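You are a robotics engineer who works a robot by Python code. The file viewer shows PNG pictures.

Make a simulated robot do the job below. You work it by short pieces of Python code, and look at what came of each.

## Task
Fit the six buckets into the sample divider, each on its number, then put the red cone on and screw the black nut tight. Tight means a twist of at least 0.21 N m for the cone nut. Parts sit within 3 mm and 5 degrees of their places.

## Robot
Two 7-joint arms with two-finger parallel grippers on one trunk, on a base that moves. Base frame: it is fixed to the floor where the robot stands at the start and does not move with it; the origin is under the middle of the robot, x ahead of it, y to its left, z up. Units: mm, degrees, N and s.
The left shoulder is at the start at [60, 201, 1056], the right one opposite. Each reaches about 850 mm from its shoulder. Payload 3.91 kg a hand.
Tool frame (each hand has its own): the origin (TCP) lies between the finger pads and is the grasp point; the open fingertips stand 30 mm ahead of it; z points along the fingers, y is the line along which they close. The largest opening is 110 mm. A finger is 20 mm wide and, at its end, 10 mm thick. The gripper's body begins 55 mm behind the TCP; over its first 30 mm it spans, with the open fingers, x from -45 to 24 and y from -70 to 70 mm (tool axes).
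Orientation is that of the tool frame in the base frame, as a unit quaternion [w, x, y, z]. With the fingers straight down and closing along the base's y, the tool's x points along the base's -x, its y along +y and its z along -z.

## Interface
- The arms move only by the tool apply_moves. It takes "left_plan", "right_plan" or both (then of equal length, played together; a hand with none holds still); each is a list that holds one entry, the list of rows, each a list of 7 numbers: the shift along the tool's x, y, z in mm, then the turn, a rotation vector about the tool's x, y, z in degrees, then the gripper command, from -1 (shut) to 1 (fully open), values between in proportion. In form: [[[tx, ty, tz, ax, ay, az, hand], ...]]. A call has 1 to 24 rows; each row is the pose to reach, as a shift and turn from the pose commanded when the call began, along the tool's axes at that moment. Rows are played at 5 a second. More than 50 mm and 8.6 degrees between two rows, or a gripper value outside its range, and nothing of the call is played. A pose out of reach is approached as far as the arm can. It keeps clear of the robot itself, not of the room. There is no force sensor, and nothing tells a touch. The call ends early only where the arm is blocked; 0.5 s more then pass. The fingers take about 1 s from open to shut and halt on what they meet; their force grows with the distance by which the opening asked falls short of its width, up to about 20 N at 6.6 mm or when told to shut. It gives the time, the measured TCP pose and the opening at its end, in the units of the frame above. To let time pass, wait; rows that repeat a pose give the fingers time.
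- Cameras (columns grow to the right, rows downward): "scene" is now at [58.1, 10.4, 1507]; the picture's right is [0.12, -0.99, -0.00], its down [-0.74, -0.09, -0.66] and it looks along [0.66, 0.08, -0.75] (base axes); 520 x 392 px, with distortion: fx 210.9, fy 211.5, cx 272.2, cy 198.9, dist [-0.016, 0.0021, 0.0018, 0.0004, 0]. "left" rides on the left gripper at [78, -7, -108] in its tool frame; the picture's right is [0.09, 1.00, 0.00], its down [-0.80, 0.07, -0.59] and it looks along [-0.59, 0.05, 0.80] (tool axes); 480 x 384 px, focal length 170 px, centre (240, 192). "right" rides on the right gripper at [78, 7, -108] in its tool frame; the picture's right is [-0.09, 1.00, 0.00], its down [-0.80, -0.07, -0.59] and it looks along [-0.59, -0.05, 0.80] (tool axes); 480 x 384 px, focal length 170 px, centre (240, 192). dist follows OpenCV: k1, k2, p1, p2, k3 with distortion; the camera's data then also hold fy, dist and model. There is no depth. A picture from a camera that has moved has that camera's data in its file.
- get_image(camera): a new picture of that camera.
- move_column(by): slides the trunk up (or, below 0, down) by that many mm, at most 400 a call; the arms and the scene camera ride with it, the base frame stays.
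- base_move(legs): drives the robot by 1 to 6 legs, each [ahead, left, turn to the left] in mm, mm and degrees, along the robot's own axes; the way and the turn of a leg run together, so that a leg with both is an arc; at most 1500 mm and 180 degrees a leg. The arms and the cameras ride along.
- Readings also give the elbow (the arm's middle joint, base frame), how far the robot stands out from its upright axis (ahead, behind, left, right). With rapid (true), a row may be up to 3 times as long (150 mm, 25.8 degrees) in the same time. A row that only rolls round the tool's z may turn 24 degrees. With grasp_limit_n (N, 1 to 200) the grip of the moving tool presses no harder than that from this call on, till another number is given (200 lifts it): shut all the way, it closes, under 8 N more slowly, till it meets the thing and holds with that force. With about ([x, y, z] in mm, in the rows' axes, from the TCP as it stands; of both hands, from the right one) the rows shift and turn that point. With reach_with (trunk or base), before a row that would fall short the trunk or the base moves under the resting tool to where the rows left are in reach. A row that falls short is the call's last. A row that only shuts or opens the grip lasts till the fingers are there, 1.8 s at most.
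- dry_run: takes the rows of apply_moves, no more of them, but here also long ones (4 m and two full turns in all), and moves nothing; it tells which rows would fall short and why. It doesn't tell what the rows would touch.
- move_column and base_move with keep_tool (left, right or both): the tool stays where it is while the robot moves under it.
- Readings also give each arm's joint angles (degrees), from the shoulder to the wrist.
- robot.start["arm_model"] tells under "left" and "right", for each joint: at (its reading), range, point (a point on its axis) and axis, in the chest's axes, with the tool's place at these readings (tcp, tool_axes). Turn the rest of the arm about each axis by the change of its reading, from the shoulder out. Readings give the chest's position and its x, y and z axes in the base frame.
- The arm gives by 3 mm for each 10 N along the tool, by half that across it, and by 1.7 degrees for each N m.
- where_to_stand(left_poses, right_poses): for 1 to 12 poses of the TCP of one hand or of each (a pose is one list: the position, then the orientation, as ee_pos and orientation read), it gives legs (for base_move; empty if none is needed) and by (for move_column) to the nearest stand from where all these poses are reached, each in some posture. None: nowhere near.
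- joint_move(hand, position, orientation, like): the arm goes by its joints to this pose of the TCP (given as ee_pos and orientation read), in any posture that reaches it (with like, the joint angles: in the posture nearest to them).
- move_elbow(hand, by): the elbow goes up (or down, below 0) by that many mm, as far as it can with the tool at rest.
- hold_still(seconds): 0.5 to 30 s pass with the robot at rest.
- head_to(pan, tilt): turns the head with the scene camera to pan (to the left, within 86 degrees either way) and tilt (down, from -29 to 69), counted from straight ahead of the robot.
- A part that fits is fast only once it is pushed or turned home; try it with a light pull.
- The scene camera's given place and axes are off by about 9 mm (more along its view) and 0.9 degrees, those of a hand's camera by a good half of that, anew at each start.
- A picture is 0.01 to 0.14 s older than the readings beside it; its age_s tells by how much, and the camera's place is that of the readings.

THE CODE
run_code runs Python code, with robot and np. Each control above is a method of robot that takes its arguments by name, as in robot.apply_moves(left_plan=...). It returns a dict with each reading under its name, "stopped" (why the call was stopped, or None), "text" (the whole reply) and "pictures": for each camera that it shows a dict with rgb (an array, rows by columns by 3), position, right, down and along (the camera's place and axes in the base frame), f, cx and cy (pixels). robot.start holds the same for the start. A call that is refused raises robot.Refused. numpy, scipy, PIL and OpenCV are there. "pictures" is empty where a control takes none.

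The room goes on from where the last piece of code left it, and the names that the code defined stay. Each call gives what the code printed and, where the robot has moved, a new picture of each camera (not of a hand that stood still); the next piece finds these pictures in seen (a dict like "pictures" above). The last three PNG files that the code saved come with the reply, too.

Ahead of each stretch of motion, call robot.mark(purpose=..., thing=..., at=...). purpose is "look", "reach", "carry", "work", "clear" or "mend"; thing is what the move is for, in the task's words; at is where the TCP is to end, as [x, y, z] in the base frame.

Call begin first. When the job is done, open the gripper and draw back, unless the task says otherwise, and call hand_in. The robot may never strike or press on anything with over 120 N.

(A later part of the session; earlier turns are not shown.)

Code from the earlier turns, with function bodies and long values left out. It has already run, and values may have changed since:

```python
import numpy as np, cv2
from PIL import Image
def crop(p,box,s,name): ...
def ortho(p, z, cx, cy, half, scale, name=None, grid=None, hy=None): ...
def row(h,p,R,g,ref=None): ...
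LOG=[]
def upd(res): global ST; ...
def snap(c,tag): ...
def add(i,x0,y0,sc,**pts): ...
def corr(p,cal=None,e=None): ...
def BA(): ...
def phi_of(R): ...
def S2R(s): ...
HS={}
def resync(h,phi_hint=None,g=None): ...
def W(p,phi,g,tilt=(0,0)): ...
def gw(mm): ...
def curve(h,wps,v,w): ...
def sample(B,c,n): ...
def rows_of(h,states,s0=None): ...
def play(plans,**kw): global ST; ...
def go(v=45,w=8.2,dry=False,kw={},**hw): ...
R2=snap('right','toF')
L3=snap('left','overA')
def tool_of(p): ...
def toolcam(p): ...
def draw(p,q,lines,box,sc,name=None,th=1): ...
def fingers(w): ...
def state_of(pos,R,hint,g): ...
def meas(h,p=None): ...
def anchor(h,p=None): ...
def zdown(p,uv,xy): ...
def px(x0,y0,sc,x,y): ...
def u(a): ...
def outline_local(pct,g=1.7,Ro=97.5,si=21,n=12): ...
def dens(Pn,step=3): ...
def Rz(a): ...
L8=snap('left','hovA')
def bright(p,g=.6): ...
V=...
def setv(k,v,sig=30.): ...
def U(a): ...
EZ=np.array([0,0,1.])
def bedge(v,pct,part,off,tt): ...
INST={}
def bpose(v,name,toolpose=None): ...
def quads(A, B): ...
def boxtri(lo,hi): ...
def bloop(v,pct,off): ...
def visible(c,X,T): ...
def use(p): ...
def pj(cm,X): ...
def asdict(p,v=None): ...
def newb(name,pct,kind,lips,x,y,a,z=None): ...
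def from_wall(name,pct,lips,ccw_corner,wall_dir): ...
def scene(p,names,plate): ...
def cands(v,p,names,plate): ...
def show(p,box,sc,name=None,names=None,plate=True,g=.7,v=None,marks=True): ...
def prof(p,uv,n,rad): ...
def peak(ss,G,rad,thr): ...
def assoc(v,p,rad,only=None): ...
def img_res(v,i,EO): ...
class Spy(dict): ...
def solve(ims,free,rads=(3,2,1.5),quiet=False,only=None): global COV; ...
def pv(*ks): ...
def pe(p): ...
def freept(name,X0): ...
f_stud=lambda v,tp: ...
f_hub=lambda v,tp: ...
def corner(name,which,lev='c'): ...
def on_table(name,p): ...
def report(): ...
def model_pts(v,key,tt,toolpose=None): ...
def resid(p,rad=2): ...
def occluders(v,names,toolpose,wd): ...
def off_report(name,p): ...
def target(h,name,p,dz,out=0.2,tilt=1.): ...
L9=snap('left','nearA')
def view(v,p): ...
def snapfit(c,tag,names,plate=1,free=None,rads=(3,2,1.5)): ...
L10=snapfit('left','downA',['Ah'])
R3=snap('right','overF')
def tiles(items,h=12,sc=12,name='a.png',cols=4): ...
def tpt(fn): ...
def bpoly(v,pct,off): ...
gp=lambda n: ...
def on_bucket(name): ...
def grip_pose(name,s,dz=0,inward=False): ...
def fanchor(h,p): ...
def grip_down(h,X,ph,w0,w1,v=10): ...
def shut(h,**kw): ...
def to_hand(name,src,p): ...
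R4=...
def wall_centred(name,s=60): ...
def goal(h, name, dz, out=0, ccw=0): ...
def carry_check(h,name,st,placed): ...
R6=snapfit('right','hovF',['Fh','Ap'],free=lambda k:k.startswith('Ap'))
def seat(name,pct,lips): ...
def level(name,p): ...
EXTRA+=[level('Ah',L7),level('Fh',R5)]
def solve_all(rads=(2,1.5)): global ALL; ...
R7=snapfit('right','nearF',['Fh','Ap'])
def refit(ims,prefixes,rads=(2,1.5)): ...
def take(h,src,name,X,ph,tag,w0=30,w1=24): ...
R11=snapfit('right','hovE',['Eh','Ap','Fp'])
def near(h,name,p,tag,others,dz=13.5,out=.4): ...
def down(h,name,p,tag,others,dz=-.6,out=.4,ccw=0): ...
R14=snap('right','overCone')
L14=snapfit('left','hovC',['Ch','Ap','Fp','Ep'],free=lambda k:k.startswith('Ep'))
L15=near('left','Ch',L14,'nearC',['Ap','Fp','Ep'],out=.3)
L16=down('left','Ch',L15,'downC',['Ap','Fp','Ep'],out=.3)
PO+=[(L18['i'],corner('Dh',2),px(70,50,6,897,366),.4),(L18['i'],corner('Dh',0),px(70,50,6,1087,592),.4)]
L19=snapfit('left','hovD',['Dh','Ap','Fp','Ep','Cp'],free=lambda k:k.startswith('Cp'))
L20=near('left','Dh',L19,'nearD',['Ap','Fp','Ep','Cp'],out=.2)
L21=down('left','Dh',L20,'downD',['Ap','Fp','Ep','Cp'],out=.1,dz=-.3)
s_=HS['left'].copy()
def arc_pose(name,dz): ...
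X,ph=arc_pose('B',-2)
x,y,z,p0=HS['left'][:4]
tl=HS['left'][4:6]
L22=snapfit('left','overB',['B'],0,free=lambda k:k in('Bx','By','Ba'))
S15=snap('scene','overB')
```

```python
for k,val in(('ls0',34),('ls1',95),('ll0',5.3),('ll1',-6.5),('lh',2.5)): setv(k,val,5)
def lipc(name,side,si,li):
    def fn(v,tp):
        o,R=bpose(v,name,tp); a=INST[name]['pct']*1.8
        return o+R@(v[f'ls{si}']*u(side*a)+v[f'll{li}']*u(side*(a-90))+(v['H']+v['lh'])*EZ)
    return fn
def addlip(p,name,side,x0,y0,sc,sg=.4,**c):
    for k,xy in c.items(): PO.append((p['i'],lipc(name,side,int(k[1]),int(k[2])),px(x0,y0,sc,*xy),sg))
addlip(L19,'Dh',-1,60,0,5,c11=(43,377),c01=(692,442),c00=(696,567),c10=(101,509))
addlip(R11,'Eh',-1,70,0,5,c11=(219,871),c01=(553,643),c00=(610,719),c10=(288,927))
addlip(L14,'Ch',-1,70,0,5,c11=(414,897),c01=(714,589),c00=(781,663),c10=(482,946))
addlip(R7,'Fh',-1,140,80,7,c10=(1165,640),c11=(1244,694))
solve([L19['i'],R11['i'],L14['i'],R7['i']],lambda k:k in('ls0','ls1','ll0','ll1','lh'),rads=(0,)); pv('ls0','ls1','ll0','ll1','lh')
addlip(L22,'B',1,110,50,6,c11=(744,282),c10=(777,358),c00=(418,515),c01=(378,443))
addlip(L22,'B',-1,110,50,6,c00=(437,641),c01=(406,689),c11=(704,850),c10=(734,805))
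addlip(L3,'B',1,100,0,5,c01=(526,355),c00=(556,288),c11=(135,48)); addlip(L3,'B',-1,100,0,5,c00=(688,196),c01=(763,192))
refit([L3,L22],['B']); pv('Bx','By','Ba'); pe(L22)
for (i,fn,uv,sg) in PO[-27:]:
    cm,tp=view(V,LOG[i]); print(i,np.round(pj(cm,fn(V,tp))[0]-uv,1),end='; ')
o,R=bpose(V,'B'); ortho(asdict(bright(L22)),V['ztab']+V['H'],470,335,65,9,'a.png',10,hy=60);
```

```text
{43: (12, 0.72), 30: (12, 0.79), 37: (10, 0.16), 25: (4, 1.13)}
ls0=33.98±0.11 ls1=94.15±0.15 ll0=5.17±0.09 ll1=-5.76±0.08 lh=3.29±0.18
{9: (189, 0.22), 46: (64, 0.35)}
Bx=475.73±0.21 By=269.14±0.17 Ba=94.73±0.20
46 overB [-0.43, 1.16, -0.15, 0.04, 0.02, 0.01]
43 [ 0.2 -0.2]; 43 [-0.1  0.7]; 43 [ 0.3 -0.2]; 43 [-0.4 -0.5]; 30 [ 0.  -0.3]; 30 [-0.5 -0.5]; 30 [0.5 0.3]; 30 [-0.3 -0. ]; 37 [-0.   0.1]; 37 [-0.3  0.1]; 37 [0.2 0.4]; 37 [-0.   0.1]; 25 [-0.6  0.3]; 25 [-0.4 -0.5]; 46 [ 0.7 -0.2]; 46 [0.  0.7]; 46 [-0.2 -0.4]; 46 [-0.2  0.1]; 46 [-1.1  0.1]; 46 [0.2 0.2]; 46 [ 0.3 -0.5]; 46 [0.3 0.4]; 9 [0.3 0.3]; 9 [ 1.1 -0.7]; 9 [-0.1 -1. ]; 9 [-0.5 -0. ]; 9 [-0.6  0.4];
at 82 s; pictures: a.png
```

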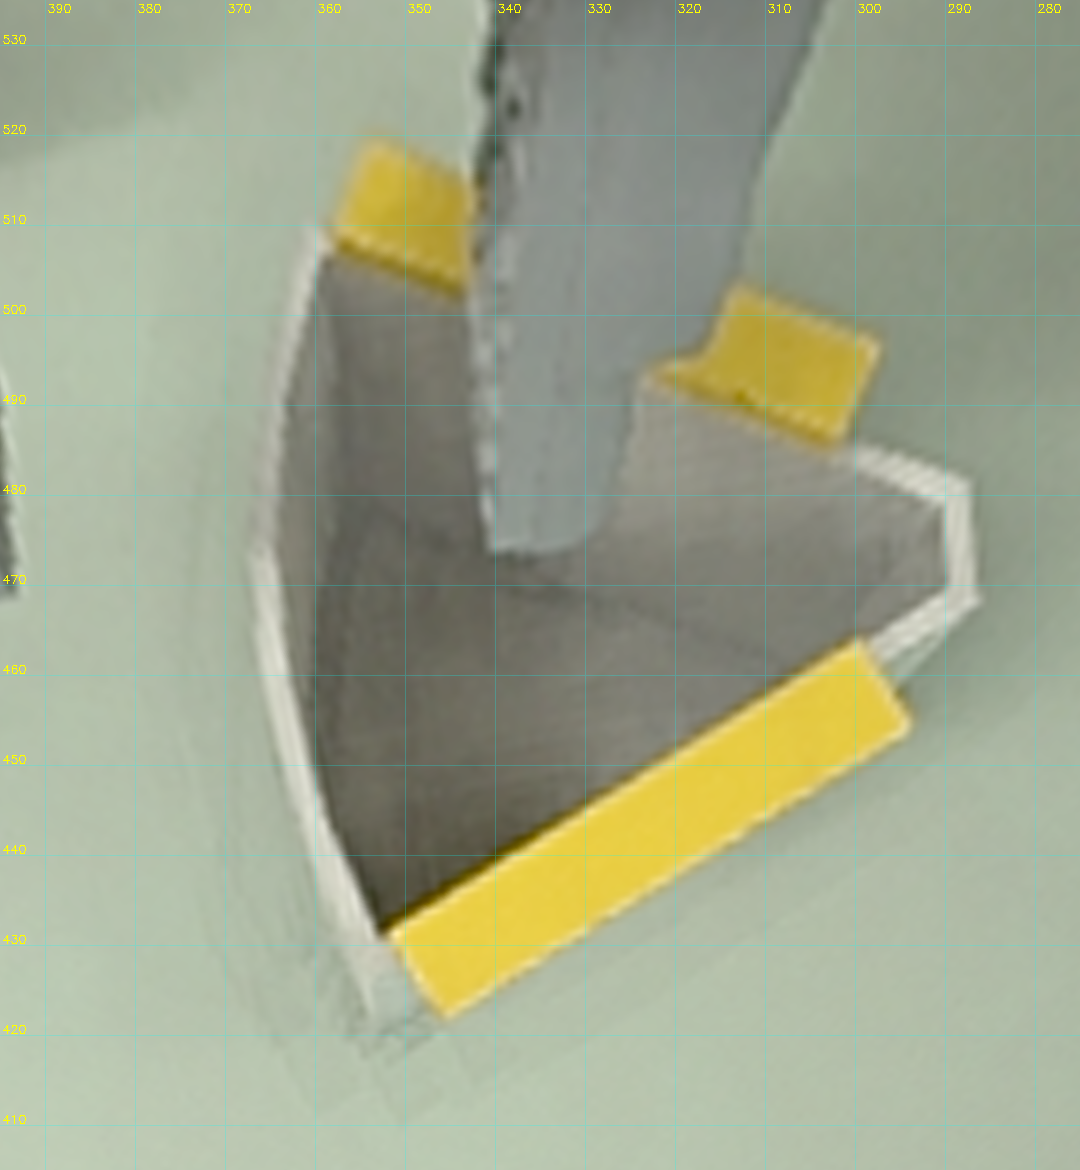

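```python
cm,(t,Rt)=view(V,L22); m=state_of(t,Rt,HS['left'][3],HS['left'][6]); print(np.round(m-HS['left'],2).tolist()); HS['left'][:6]=m[:6]
X,ph=arc_pose('B',-2); print(X,ph)
res=go(left=[W([X[0],X[1],951],ph,gw(32)),W(X,ph,gw(24))],v=10)
if not res['stopped']:
    shut('left')
    L23=snap('left','gripB'); L23['i']=len(LOG)-1; use(L23); to_hand('Bh','B',L23); scene(L23,['Bh'],0)
    crop(bright(L23),(110,60,350,230),6,'a.png'); print([round(V['Bh'+k],2) for k in 'xyza'])
```

```text
[1.44, 0.03, -0.98, -0.05, -0.6, 0.23, 0.0]
[467.8 365.1 907.7] 184.7268364734393
left t 83.6 cmd [467.8 365.1 907.7 184.7   0.    0. ] meas [468.3 365.4 907.2 184.5   0.    0. ] w 24.4 q [-11.1, 20.1, -41.3, 119.1, -7.8, 36.1, -29.0] elbow [311.6, 261.7, 1364.3]
left t 84.4 cmd [467.8 365.1 907.7 184.7   0.    0. ] meas [468.4 365.4 906.7 184.5  -0.1  -0. ] w 3.0 q [-11.0, 20.2, -41.2, 119.1, -7.7, 36.1, -29.0] elbow [312.0, 257.5, 1365.0]
[0.51, 96.6, -58.09, -89.84]
at 84 s; pictures: scene, left, a.png
```

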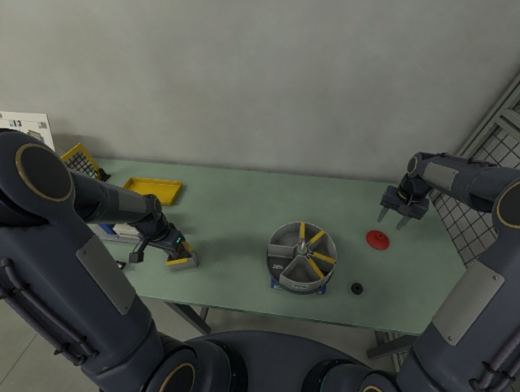

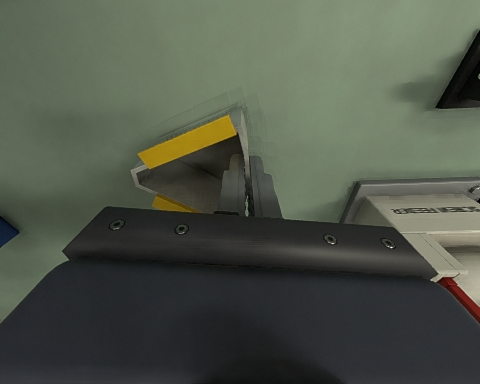

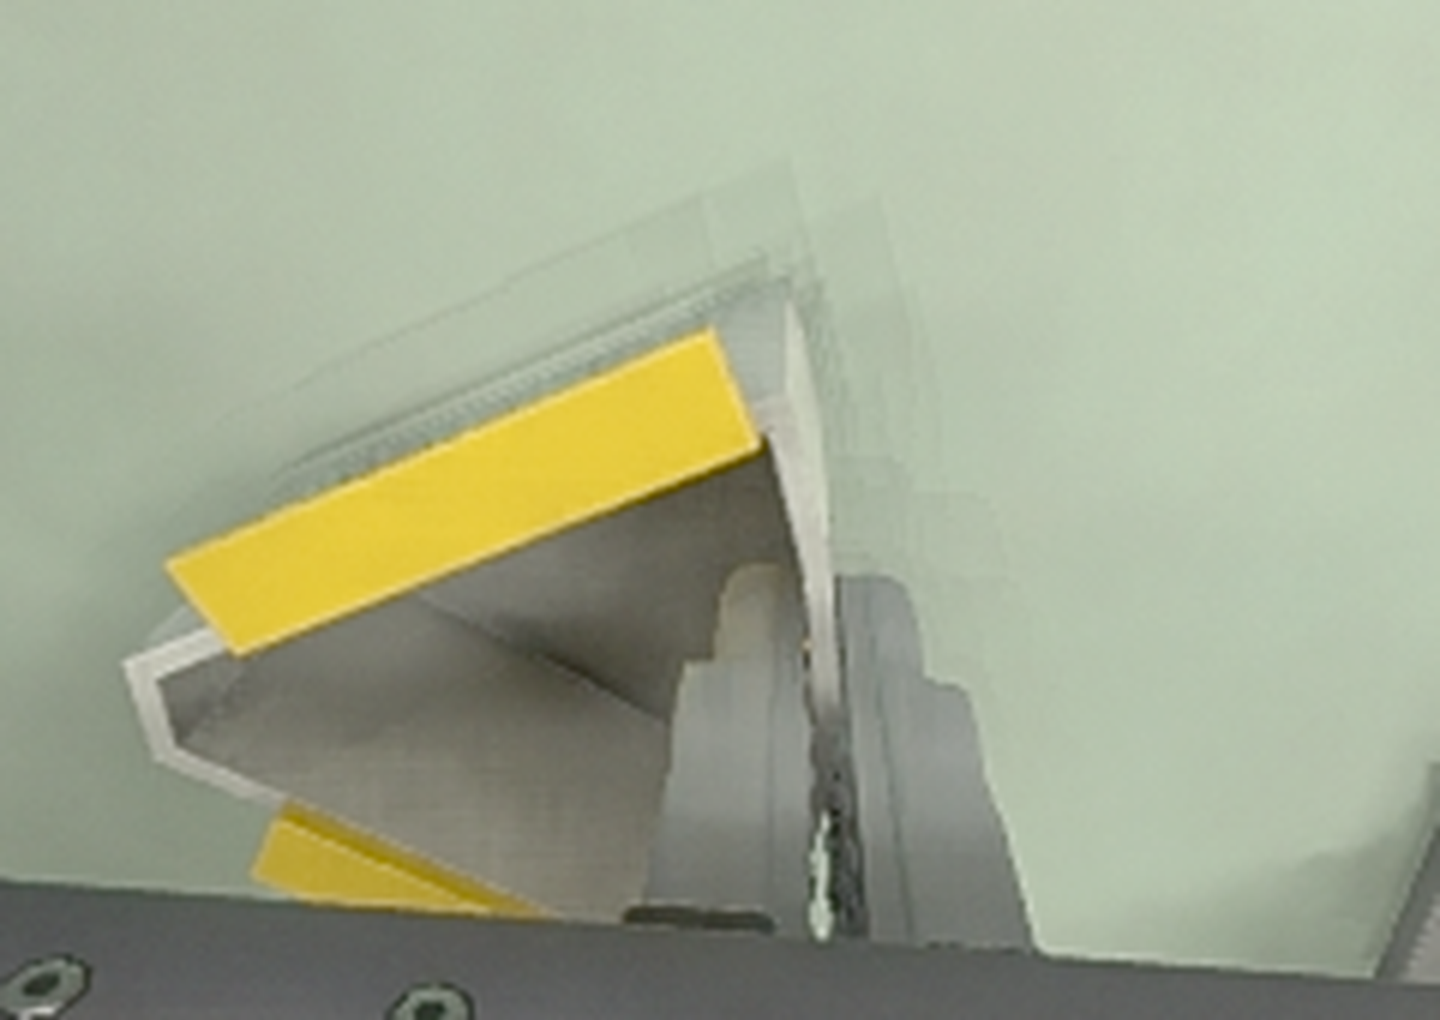

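```python
def b_clicks(p,x0=110,y0=60,sc=6):
    addlip(p,'Bh',1,x0,y0,sc,c11=(713,327),c10=(761,442),c00=(237,656),c01=(164,566))
    addlip(p,'Bh',-1,x0,y0,sc,c00=(278,818),c01=(251,877))
    PO.extend([(p['i'],corner('Bh',0),px(x0,y0,sc,141,672),.4),(p['i'],corner('Bh',2),px(x0,y0,sc,167,748),.4)])
b_clicks(L23)
def arc_centred(name):
    def fn(v):
        o,R=bpose(v,name,(np.zeros(3),np.diag([1,-1,-1.]))); X=R@((v['Ro']-v['t']/2)*u(0)+(v['H']-15)*EZ)+o
        return np.array([X[1]/.35])
    return fn
EXTRA+=[arc_centred('Bh'),on_table('Bh',L23),level('Bh',L23)]
refit([L23],['Bh'],rads=(0,2,1.5)); pv(*['Bh'+k for k in('x','y','z','a','rx','ry')])
show(L23,(110,60,350,230),6,'a.png')
G,ph=goal('left','Bh',32,out=22); G2,_=goal('left','Bh',42,out=90); print(G,ph)
x,y,z,p0=HS['left'][:4]
wps=[W([x,y,z+35],p0,-1),W([x-6,y-35,988],p0+7,-1),W([445,220,1002],209,-1),W(G2,ph-1,-1),W(G,ph,-1)]
pl=go(left=wps,v=26,dry=True); carry_check('left','Bh',pl['left'],[20,10,18,12,25])
```

```text
{48: (38, 0.24)}
Bhx=-0.48±0.30 Bhy=96.35±0.23 Bhz=-56.91±0.22 Bha=-89.84±0.16 Bhrx=0.16±0.19 Bhry=-0.08±0.21
[504.4  71.6 988.9] 219.51421618043338
16 every row is in reach
[467.8 365.1 921.4 184.7] bottom 864 to axis 323 to placed 226
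[467.7 364.9 946.2 184.8] bottom 889 to axis 322 to placed 225
[465.9 354.3 968.3 187. ] bottom 911 to axis 312 to placed 216
[462.8 336.3 985.1 190.6] bottom 928 to axis 296 to placed 199
[458.6 313.1 992.5 194.8] bottom 935 to axis 275 to placed 179
[453.7 289.1 996.9 198.9] bottom 940 to axis 255 to placed 160
[449.3 264.8 999.8 202.7] bottom 943 to axis 234 to placed 140
[ 446.   240.2 1001.5  206.4] bottom 944 to axis 214 to placed 122
[ 445.   215.4 1002.   209.6] bottom 945 to axis 192 to placed 103
[ 446.8  190.6 1001.7  212.6] bottom 944 to axis 170 to placed 84
[ 450.5  166.  1001.   215.4] bottom 944 to axis 148 to placed 66
[455.9 141.8 999.9 217.6] bottom 943 to axis 125 to placed 52
[463.2 118.1 998.4 218.7] bottom 941 to axis 102 to placed 40
[476.7  97.6 995.4 219.2] bottom 938 to axis 78 to placed 27
[494.1  80.3 991.3 219.5] bottom 934 to axis 53 to placed 19
[504.4  71.6 988.9 219.5] bottom 932 to axis 40 to placed 15
at 84 s; pictures: scene, a.png
```

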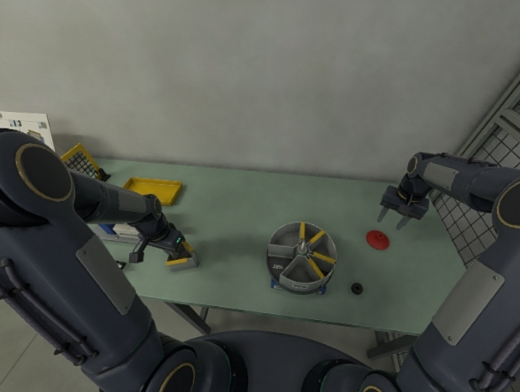

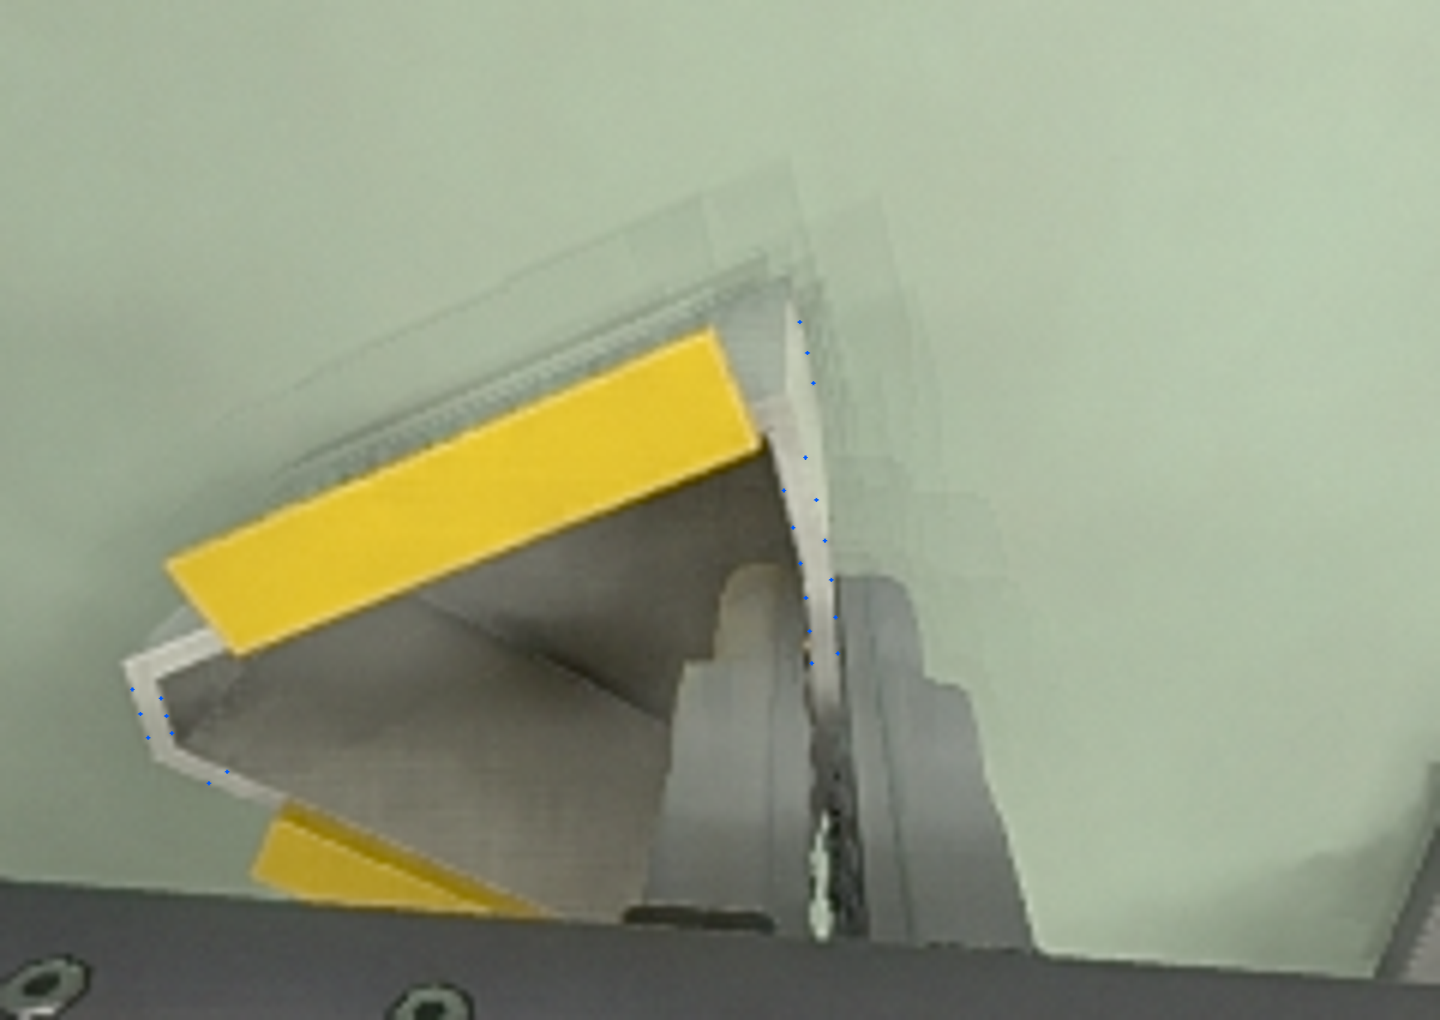

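```python
wps=[W([x,y,z+35],p0,-1),W([x+1,y-35,995],p0+6,-1),W([474,220,1022],207,-1),W([482,112,1012],218,-1),W(G,ph,-1)]
pl=go(left=wps,v=26,dry=True); carry_check('left','Bh',pl['left'][8:],[20,10,18,12,25])
robot.mark(purpose='carry',thing='15 % bucket',at=goal('left','Bh',0)[0].round().tolist())
go(left=wps,v=26)
OTH=['Ap','Fp','Ep','Cp','Dp']
L24=snapfit('left','hovB',['Bh']+OTH); off_report('Bh',L24)
show(L24,(10,40,310,260),5,'a.png')
a=np.array(Image.fromarray(bright(L23)['rgb']).crop((110,90,280,225)).resize((1190,945),Image.BICUBIC)); b=np.array(Image.fromarray(bright(L24)['rgb']).crop((110,90,280,225)).resize((1190,945),Image.BICUBIC))
Image.fromarray(np.dstack([a[...,0],b[...,0],b[...,0]])).save('b.png')
```

```text
16 every row is in reach
[ 473.9  221.8 1022.   206.8] bottom 965 to axis 185 to placed 91
[ 475.2  196.9 1021.5  209.8] bottom 964 to axis 162 to placed 69
[ 476.5  172.1 1019.9  212.7] bottom 963 to axis 139 to placed 49
[ 478.1  147.4 1017.4  215.3] bottom 960 to axis 117 to placed 34
[ 480.5  122.9 1013.9  217.4] bottom 957 to axis 95 to placed 29
[ 485.9   99.5 1007.8  218.6] bottom 951 to axis 73 to placed 27
[497.3  80.9 996.1 219.3] bottom 939 to axis 52 to placed 20
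[504.4  71.6 988.9 219.5] bottom 932 to axis 40 to placed 15
left t 88.6 cmd [504.4  71.6 988.9 219.5   0.    0. ] meas [504.6  72.2 988.5 219.3   0.   -0.1] w 3.0 q [-53.0, 21.0, -22.2, 120.2, -12.0, 51.4, 67.0] elbow [284.9, 182.9, 1387.0]
{49: (202, 0.33)}
49 hovB [-0.02, 0.18, -0.24, -0.05, -0.13, 0.15]
Bh offset at middle (out,ccw,up) [22.52, 0.45, 30.93] tilt,yaw [0.01, 0.18, -0.07]
   gaps ccw rib [11.0, 11.1] cw rib [11.89, 11.79] rim [-20.24, -21.85, -19.85] heights [31.1, 30.8, 31.1, 30.8, 30.8]
at 89 s; pictures: scene, left, a.png, b.png
```

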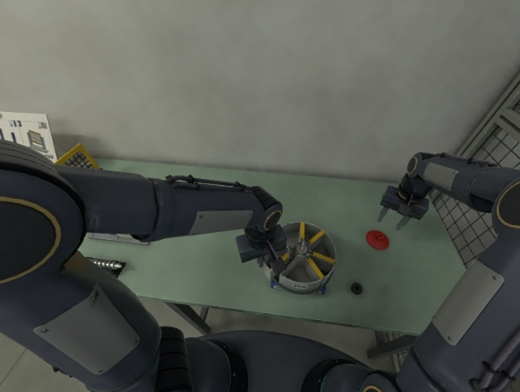

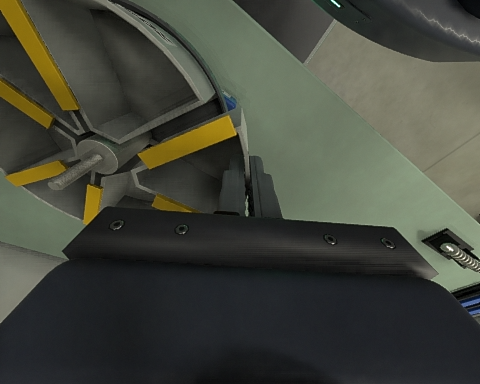

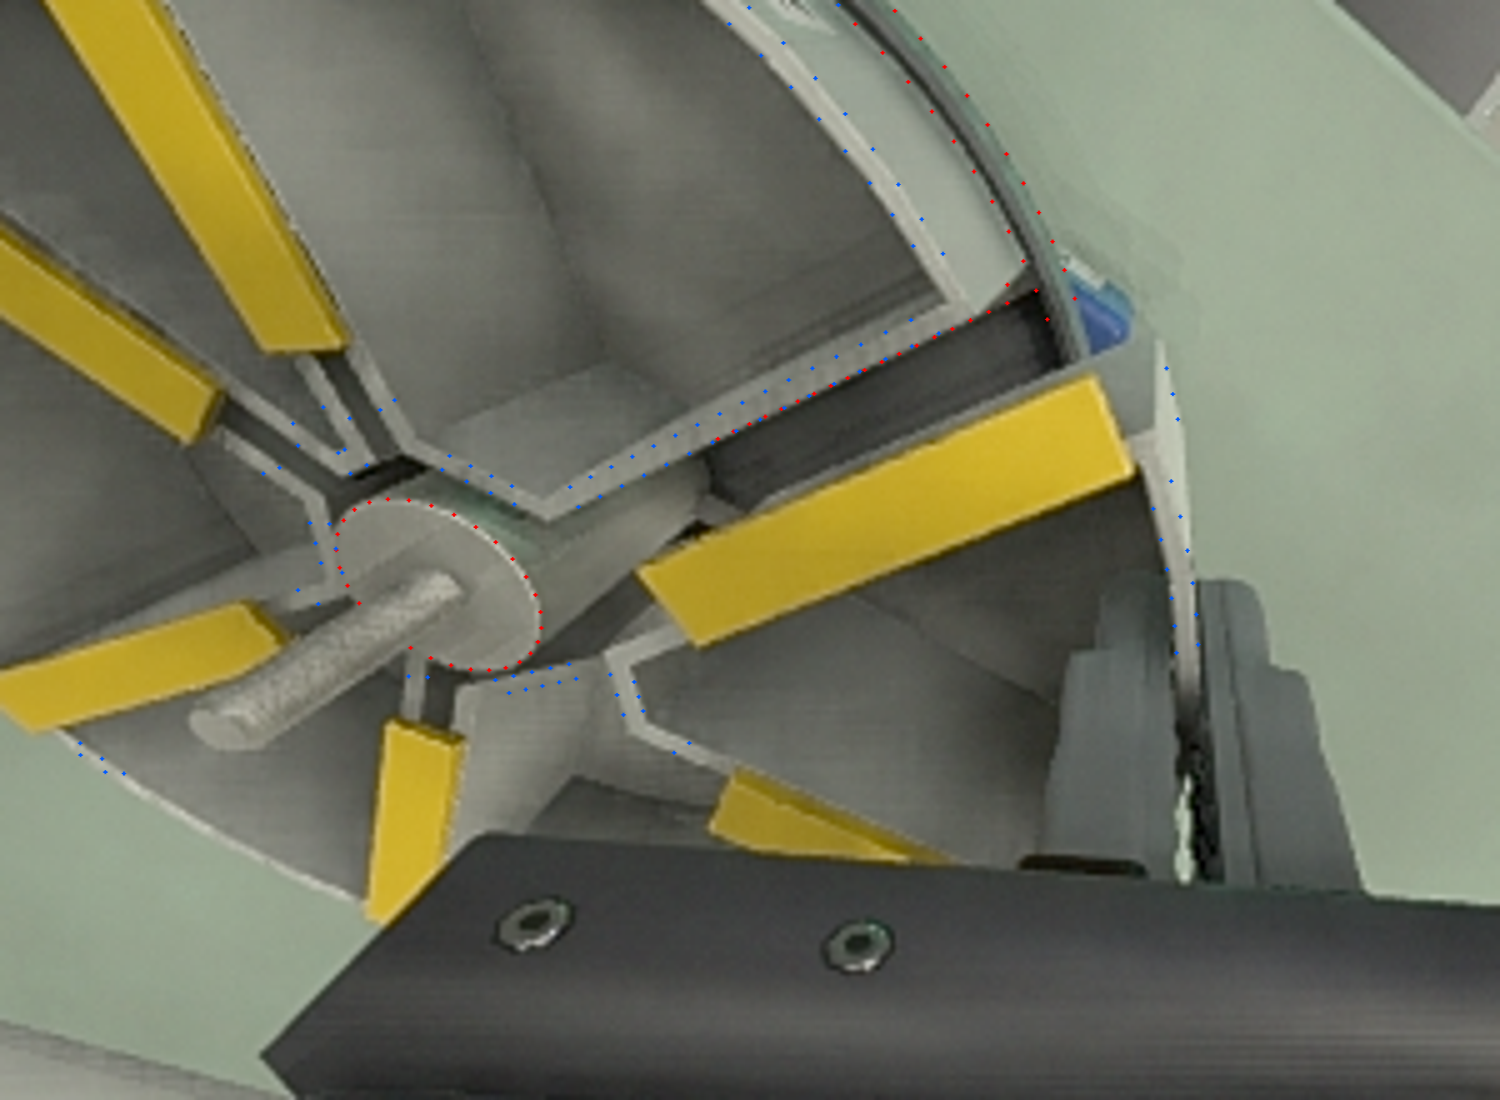

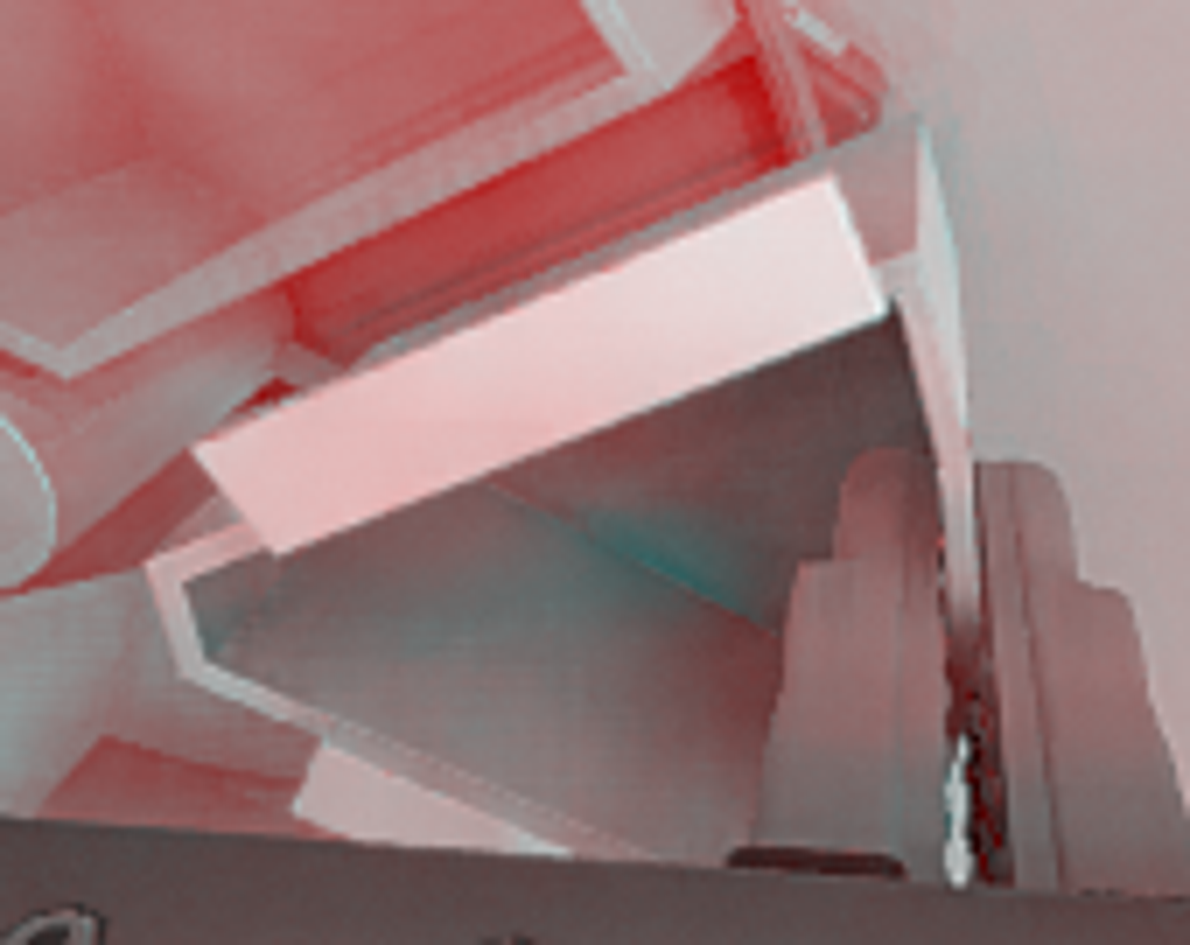

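```python
PO.append((L24['i'],f_stud,px(10,40,5,220,730),.7))
L25=near('left','Bh',L24,'nearB',OTH,out=.3)
show(L25,(10,40,310,260),5,'a.png');
```

```text
delta [14.57, -16.95, -17.35, 0.07, 0.1, 0.07, 0.0]
left t 89.9 cmd [519.   54.7 971.6 219.6   0.1   0.1] meas [519.5  53.6 970.4 219.3   0.   -0.1] w 3.0 q [-52.2, 26.7, -21.0, 118.0, -10.4, 48.2, 67.2] elbow [310.8, 161.7, 1383.2]
{50: (170, 0.36)}
50 nearB [0.01, -0.27, 0.98, -0.04, 0.01, 0.02]
Bh offset at middle (out,ccw,up) [0.17, -0.6, 13.15] tilt,yaw [0.09, 0.17, -0.26]
   gaps ccw rib [1.68, 2.03] cw rib [0.92, 0.56] rim [0.65, 0.49, 0.37] heights [13.3, 13.1, 13.3, 13.0, 13.0]
at 90 s; pictures: scene, left, a.png
```

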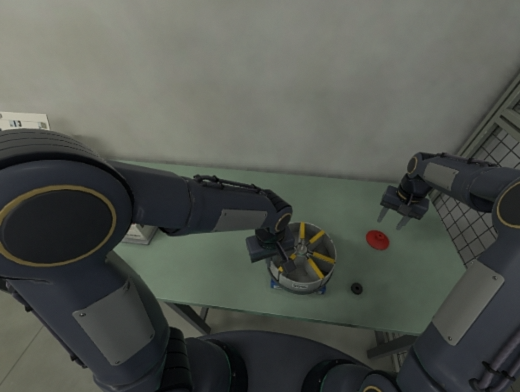

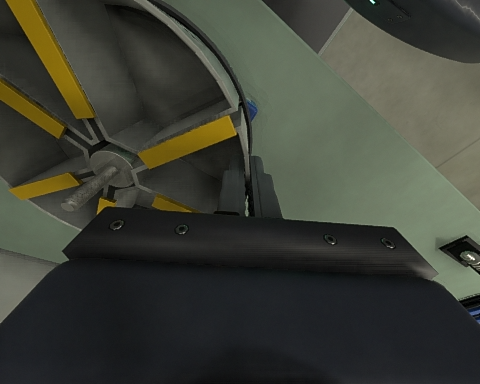

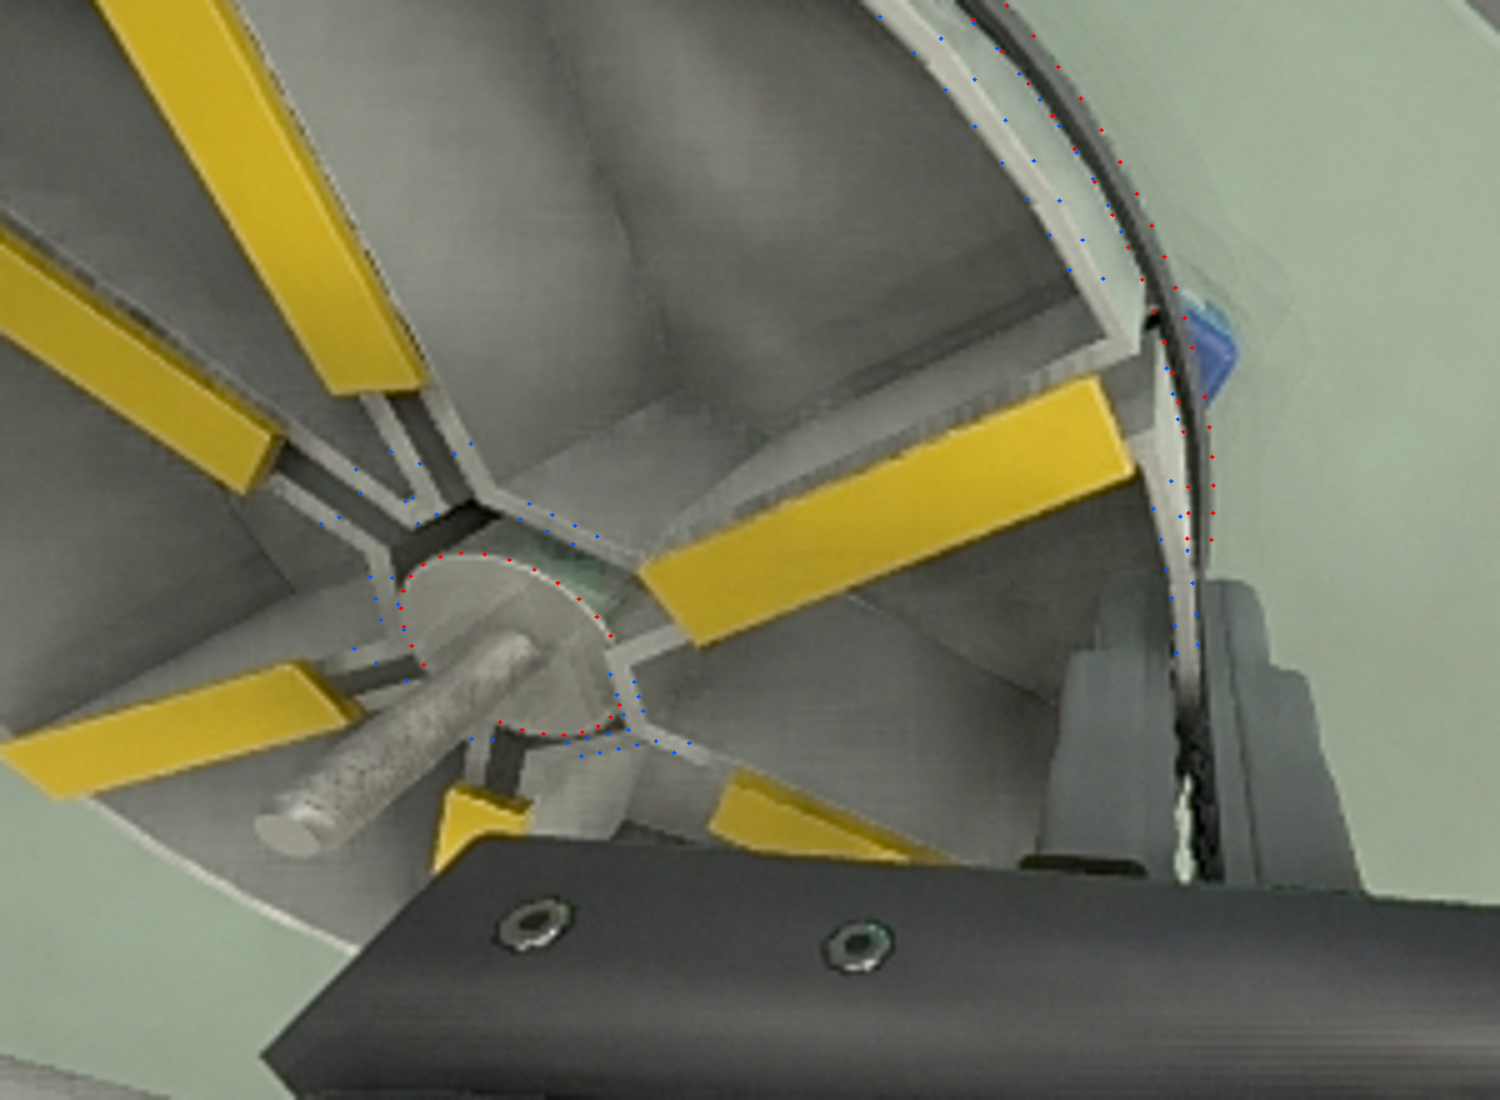

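```python
PO.append((L25['i'],f_stud,px(10,40,5,288,834),.7))
L26=down('left','Bh',L25,'downB',OTH,out=.3,dz=-.6)
show(L26,(10,40,310,260),5,'a.png');
```

```text
delta [-0.65, -0.49, -13.7, 0.26, 0.1, 0.02, 0.0]
left t 91.1 cmd [518.3  54.2 957.9 219.8   0.2   0.1] meas [518.8  55.2 956.7 220.    0.   -0.1] w 3.0 q [-51.6, 28.4, -21.0, 119.0, -10.2, 45.4, 67.6] elbow [320.7, 156.6, 1380.9]
{51: (147, 0.32)}
51 downB [0.86, -0.93, 0.61, -0.02, -0.02, -0.0]
Bh offset at middle (out,ccw,up) [0.27, -0.29, -0.04] tilt,yaw [-0.07, 0.18, 0.24]
   gaps ccw rib [1.74, 1.42] cw rib [0.94, 1.27] rim [0.66, 0.4, 0.19] heights [0.1, -0.2, 0.1, -0.1, -0.2]
at 91 s; pictures: scene, left, a.png
```

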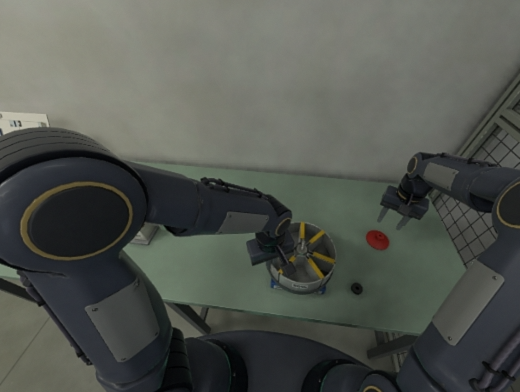

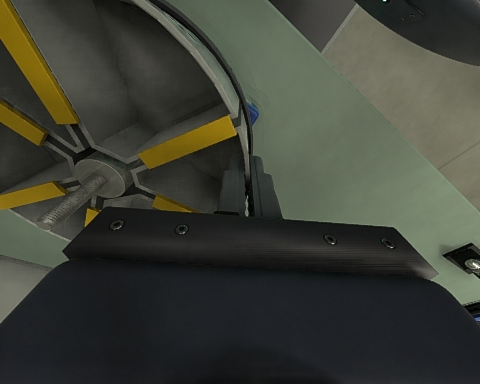

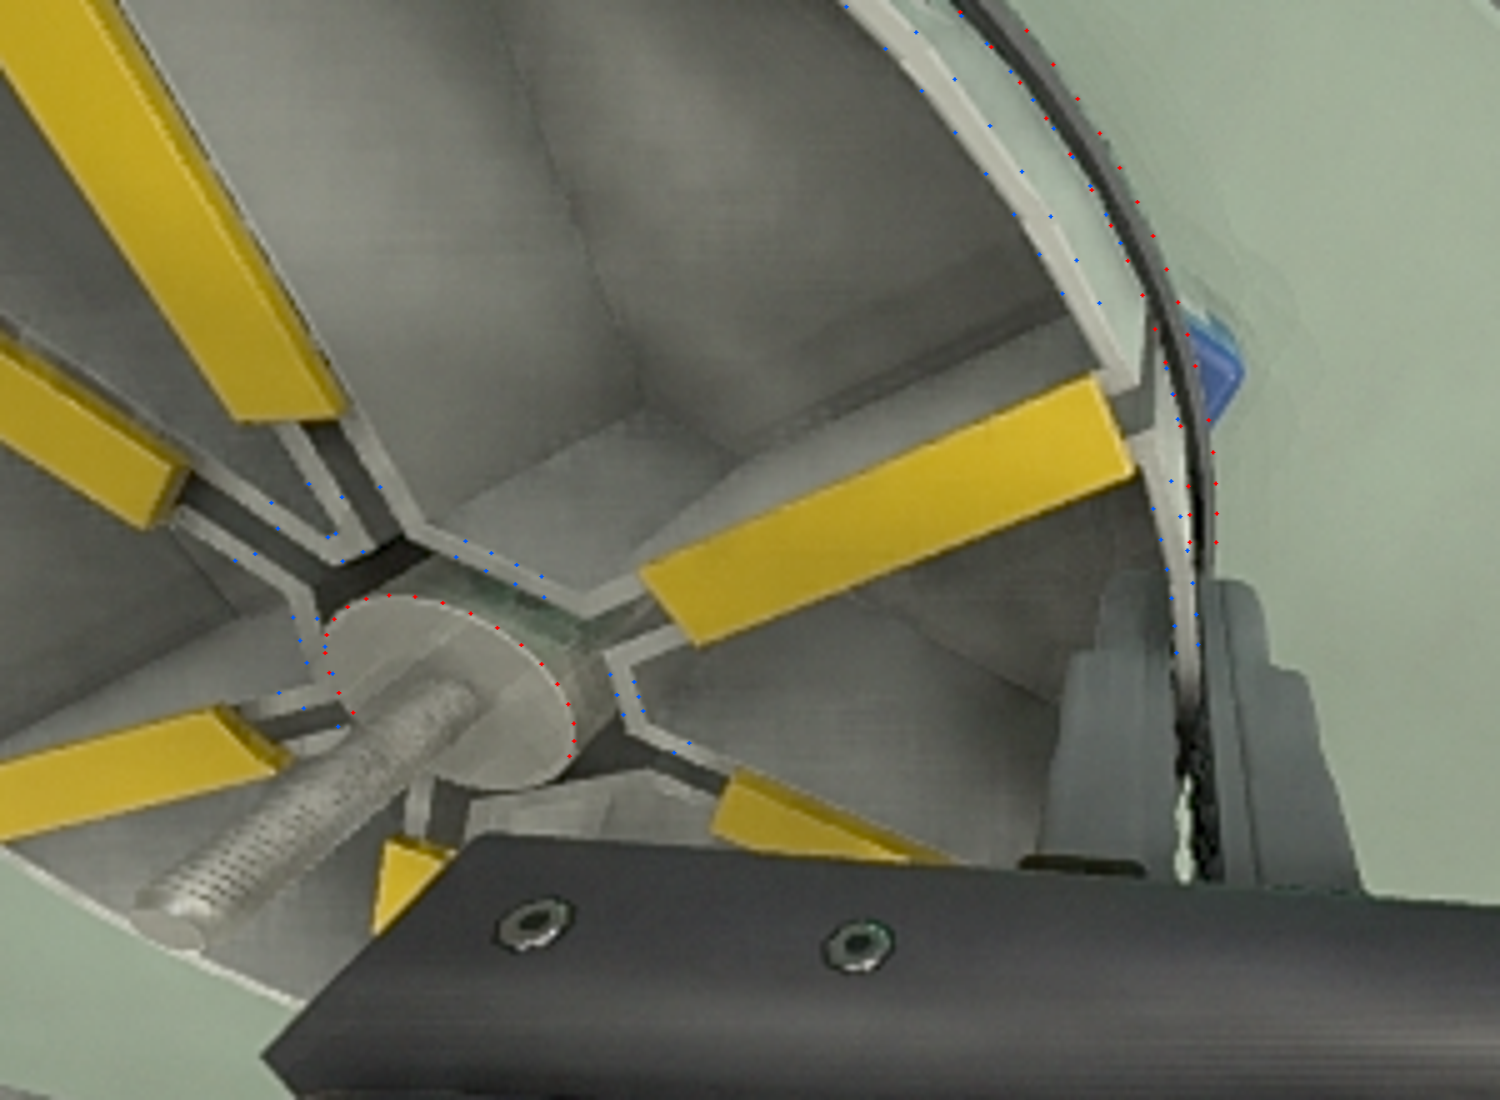

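```python
seat('Bp',15,[-1,1])
CIRCLES={}; IMC={}
_mp2=model_pts
def model_pts(v,key,tt,toolpose=None):
    if key[0]=='O':
        o,R,r_=CIRCLES[key[1]](v,toolpose); return o+r_*U(tt)@R.T,U(np.asarray(tt)+90)@R.T
    return _mp2(v,key,tt,toolpose)
_c2=cands
def cands(v,p,names,plate):
    out=_c2(v,p,names,plate); cm,tp=view(v,p)
    for nm,mode in IMC.get(p['i'],[]):
        o,R,r_=CIRCLES[nm](v,tp); tt=np.arange(0,360,6. if r_>20 else 12. if r_>8 else 24.); d=R.T@(cm[1]-o); fac=U(tt)@d/np.linalg.norm(d[:2])
        if mode=='near': tt=tt[fac>.15]
        elif mode=='far': tt=tt[fac<-.1]
        elif isinstance(mode,float): tt=tt[fac>mode]
        if len(tt): out.append((('O',nm),tt,None))
    return out
I3=np.eye(3)
for k,val,sg in(('kx',772.5,9),('ky',-263.3,9),('kR',40,5),('kr',12.7,3),('kh',27.5,5),('ke',.5,1.),('khole',4.8,2),('kb',16,5),('nx',566.2,9),('ny',-204.7,9),('nR',17.5,4),('nh',14.5,4),('nhole',4.5,2)): setv(k,val,sg)
def body(name,pre,posefn):
    for part,(rk,hk) in {'k':dict(base=('kR','ke'),top=('kr','kh'),hole=('khole','kh'),neck=('kr','kb')),'n':dict(base=('nR',None),top=('nR','nh'),hole=('nhole','nh'))}[pre].items():
        def fn(v,tp,rk=rk,hk=hk):
            o,R=posefn(v,tp); return o+R[:,2]*(v[hk] if hk else 0),R,v[rk]
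        CIRCLES[name+part]=fn
body('K','k',lambda v,tp:(np.array([v['kx'],v['ky'],v['ztab']]),I3)); body('N','n',lambda v,tp:(np.array([v['nx'],v['ny'],v['ztab']]),I3))
scene(R14,[],0)
for p in (R14,R3,R4,R2,L15,L16): IMC[p['i']]=[('Kbase',-2. if p in (R14,) or p is R2 else -.6),('Ktop',None),('Khole',None)] if False else [('Kbase',-2. if (p is R14 or p is R2) else -.6),('Ktop',None),('Khole',None)]
for p in (R14,R3,R4): IMC[p['i']].append(('Kneck','near'))
for p in (R2,R6,R7,L8,L9,L10): IMC.setdefault(p['i'],[]).extend([('Ntop',None),('Nhole',None),('Nbase','near')])
KI=[p['i'] for p in (R14,R3,R4,R2,L15,L16,R6,R7,L8,L9,L10)]
solve(KI,lambda k:k in('kx','ky','kR','kr','kh','ke','khole','kb','nx','ny','nR','nh','nhole') or k.startswith(f"e{R14['i']}_"),rads=(2.5,1.5,1.5),only=['O'])
pv('kx','ky','kR','kr','kh','ke','khole','kb','nx','ny','nR','nh','nhole'); pe(R14)
def mosaic(items,name,h=40,sc=6,cols=3,g=.6,raw=False):
    T=[]
    for p,X in items:
        c_=np.round(pj(view(V,p)[0],X)[0]).astype(int); box=(c_[0]-h,c_[1]-h,c_[0]+h,c_[1]+h)
        T.append(np.array(Image.fromarray(bright(p,g)['rgb']).crop(box).resize((2*h*sc,2*h*sc),Image.BICUBIC)) if raw else show(p,box,sc,plate=False,names=[],g=g))
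    while len(T)%cols: T.append(T[0]*0)
    Image.fromarray(np.vstack([np.hstack(T[i:i+cols]) for i in range(0,len(T),cols)])).save(name)
mosaic([(p,[V['kx'],V['ky'],860]) for p in (R14,R3,R4,R2,L15,L16)],'a.png')
mosaic([(p,[V['nx'],V['ny'],858]) for p in (R2,R6,R7,L8,L9,L10)],'b.png',h=28,sc=9,g=.5)
```

```text
{34: (119, 0.24), 19: (104, 0.2), 22: (73, 0.32), 7: (175, 0.25), 38: (88, 0.23), 39: (82, 0.28), 24: (58, 0.8), 25: (43, 1.06), 15: (60, 0.84), 17: (48, 0.52), 18: (44, 0.61)}
kx=772.53±0.08 ky=-263.97±0.11 kR=40.42±0.08 kr=12.90±0.08 kh=27.36±0.13 ke=0.49±0.17 khole=4.42±0.12 kb=13.44±0.29 nx=566.47±0.07 ny=-204.09±0.09 nR=16.19±0.06 nh=15.15±0.23 nhole=4.96±0.06
34 overCone [-0.41, -1.2, 0.15, -0.03, 0.07, 0.0]
at 91 s; pictures: a.png, b.png
```

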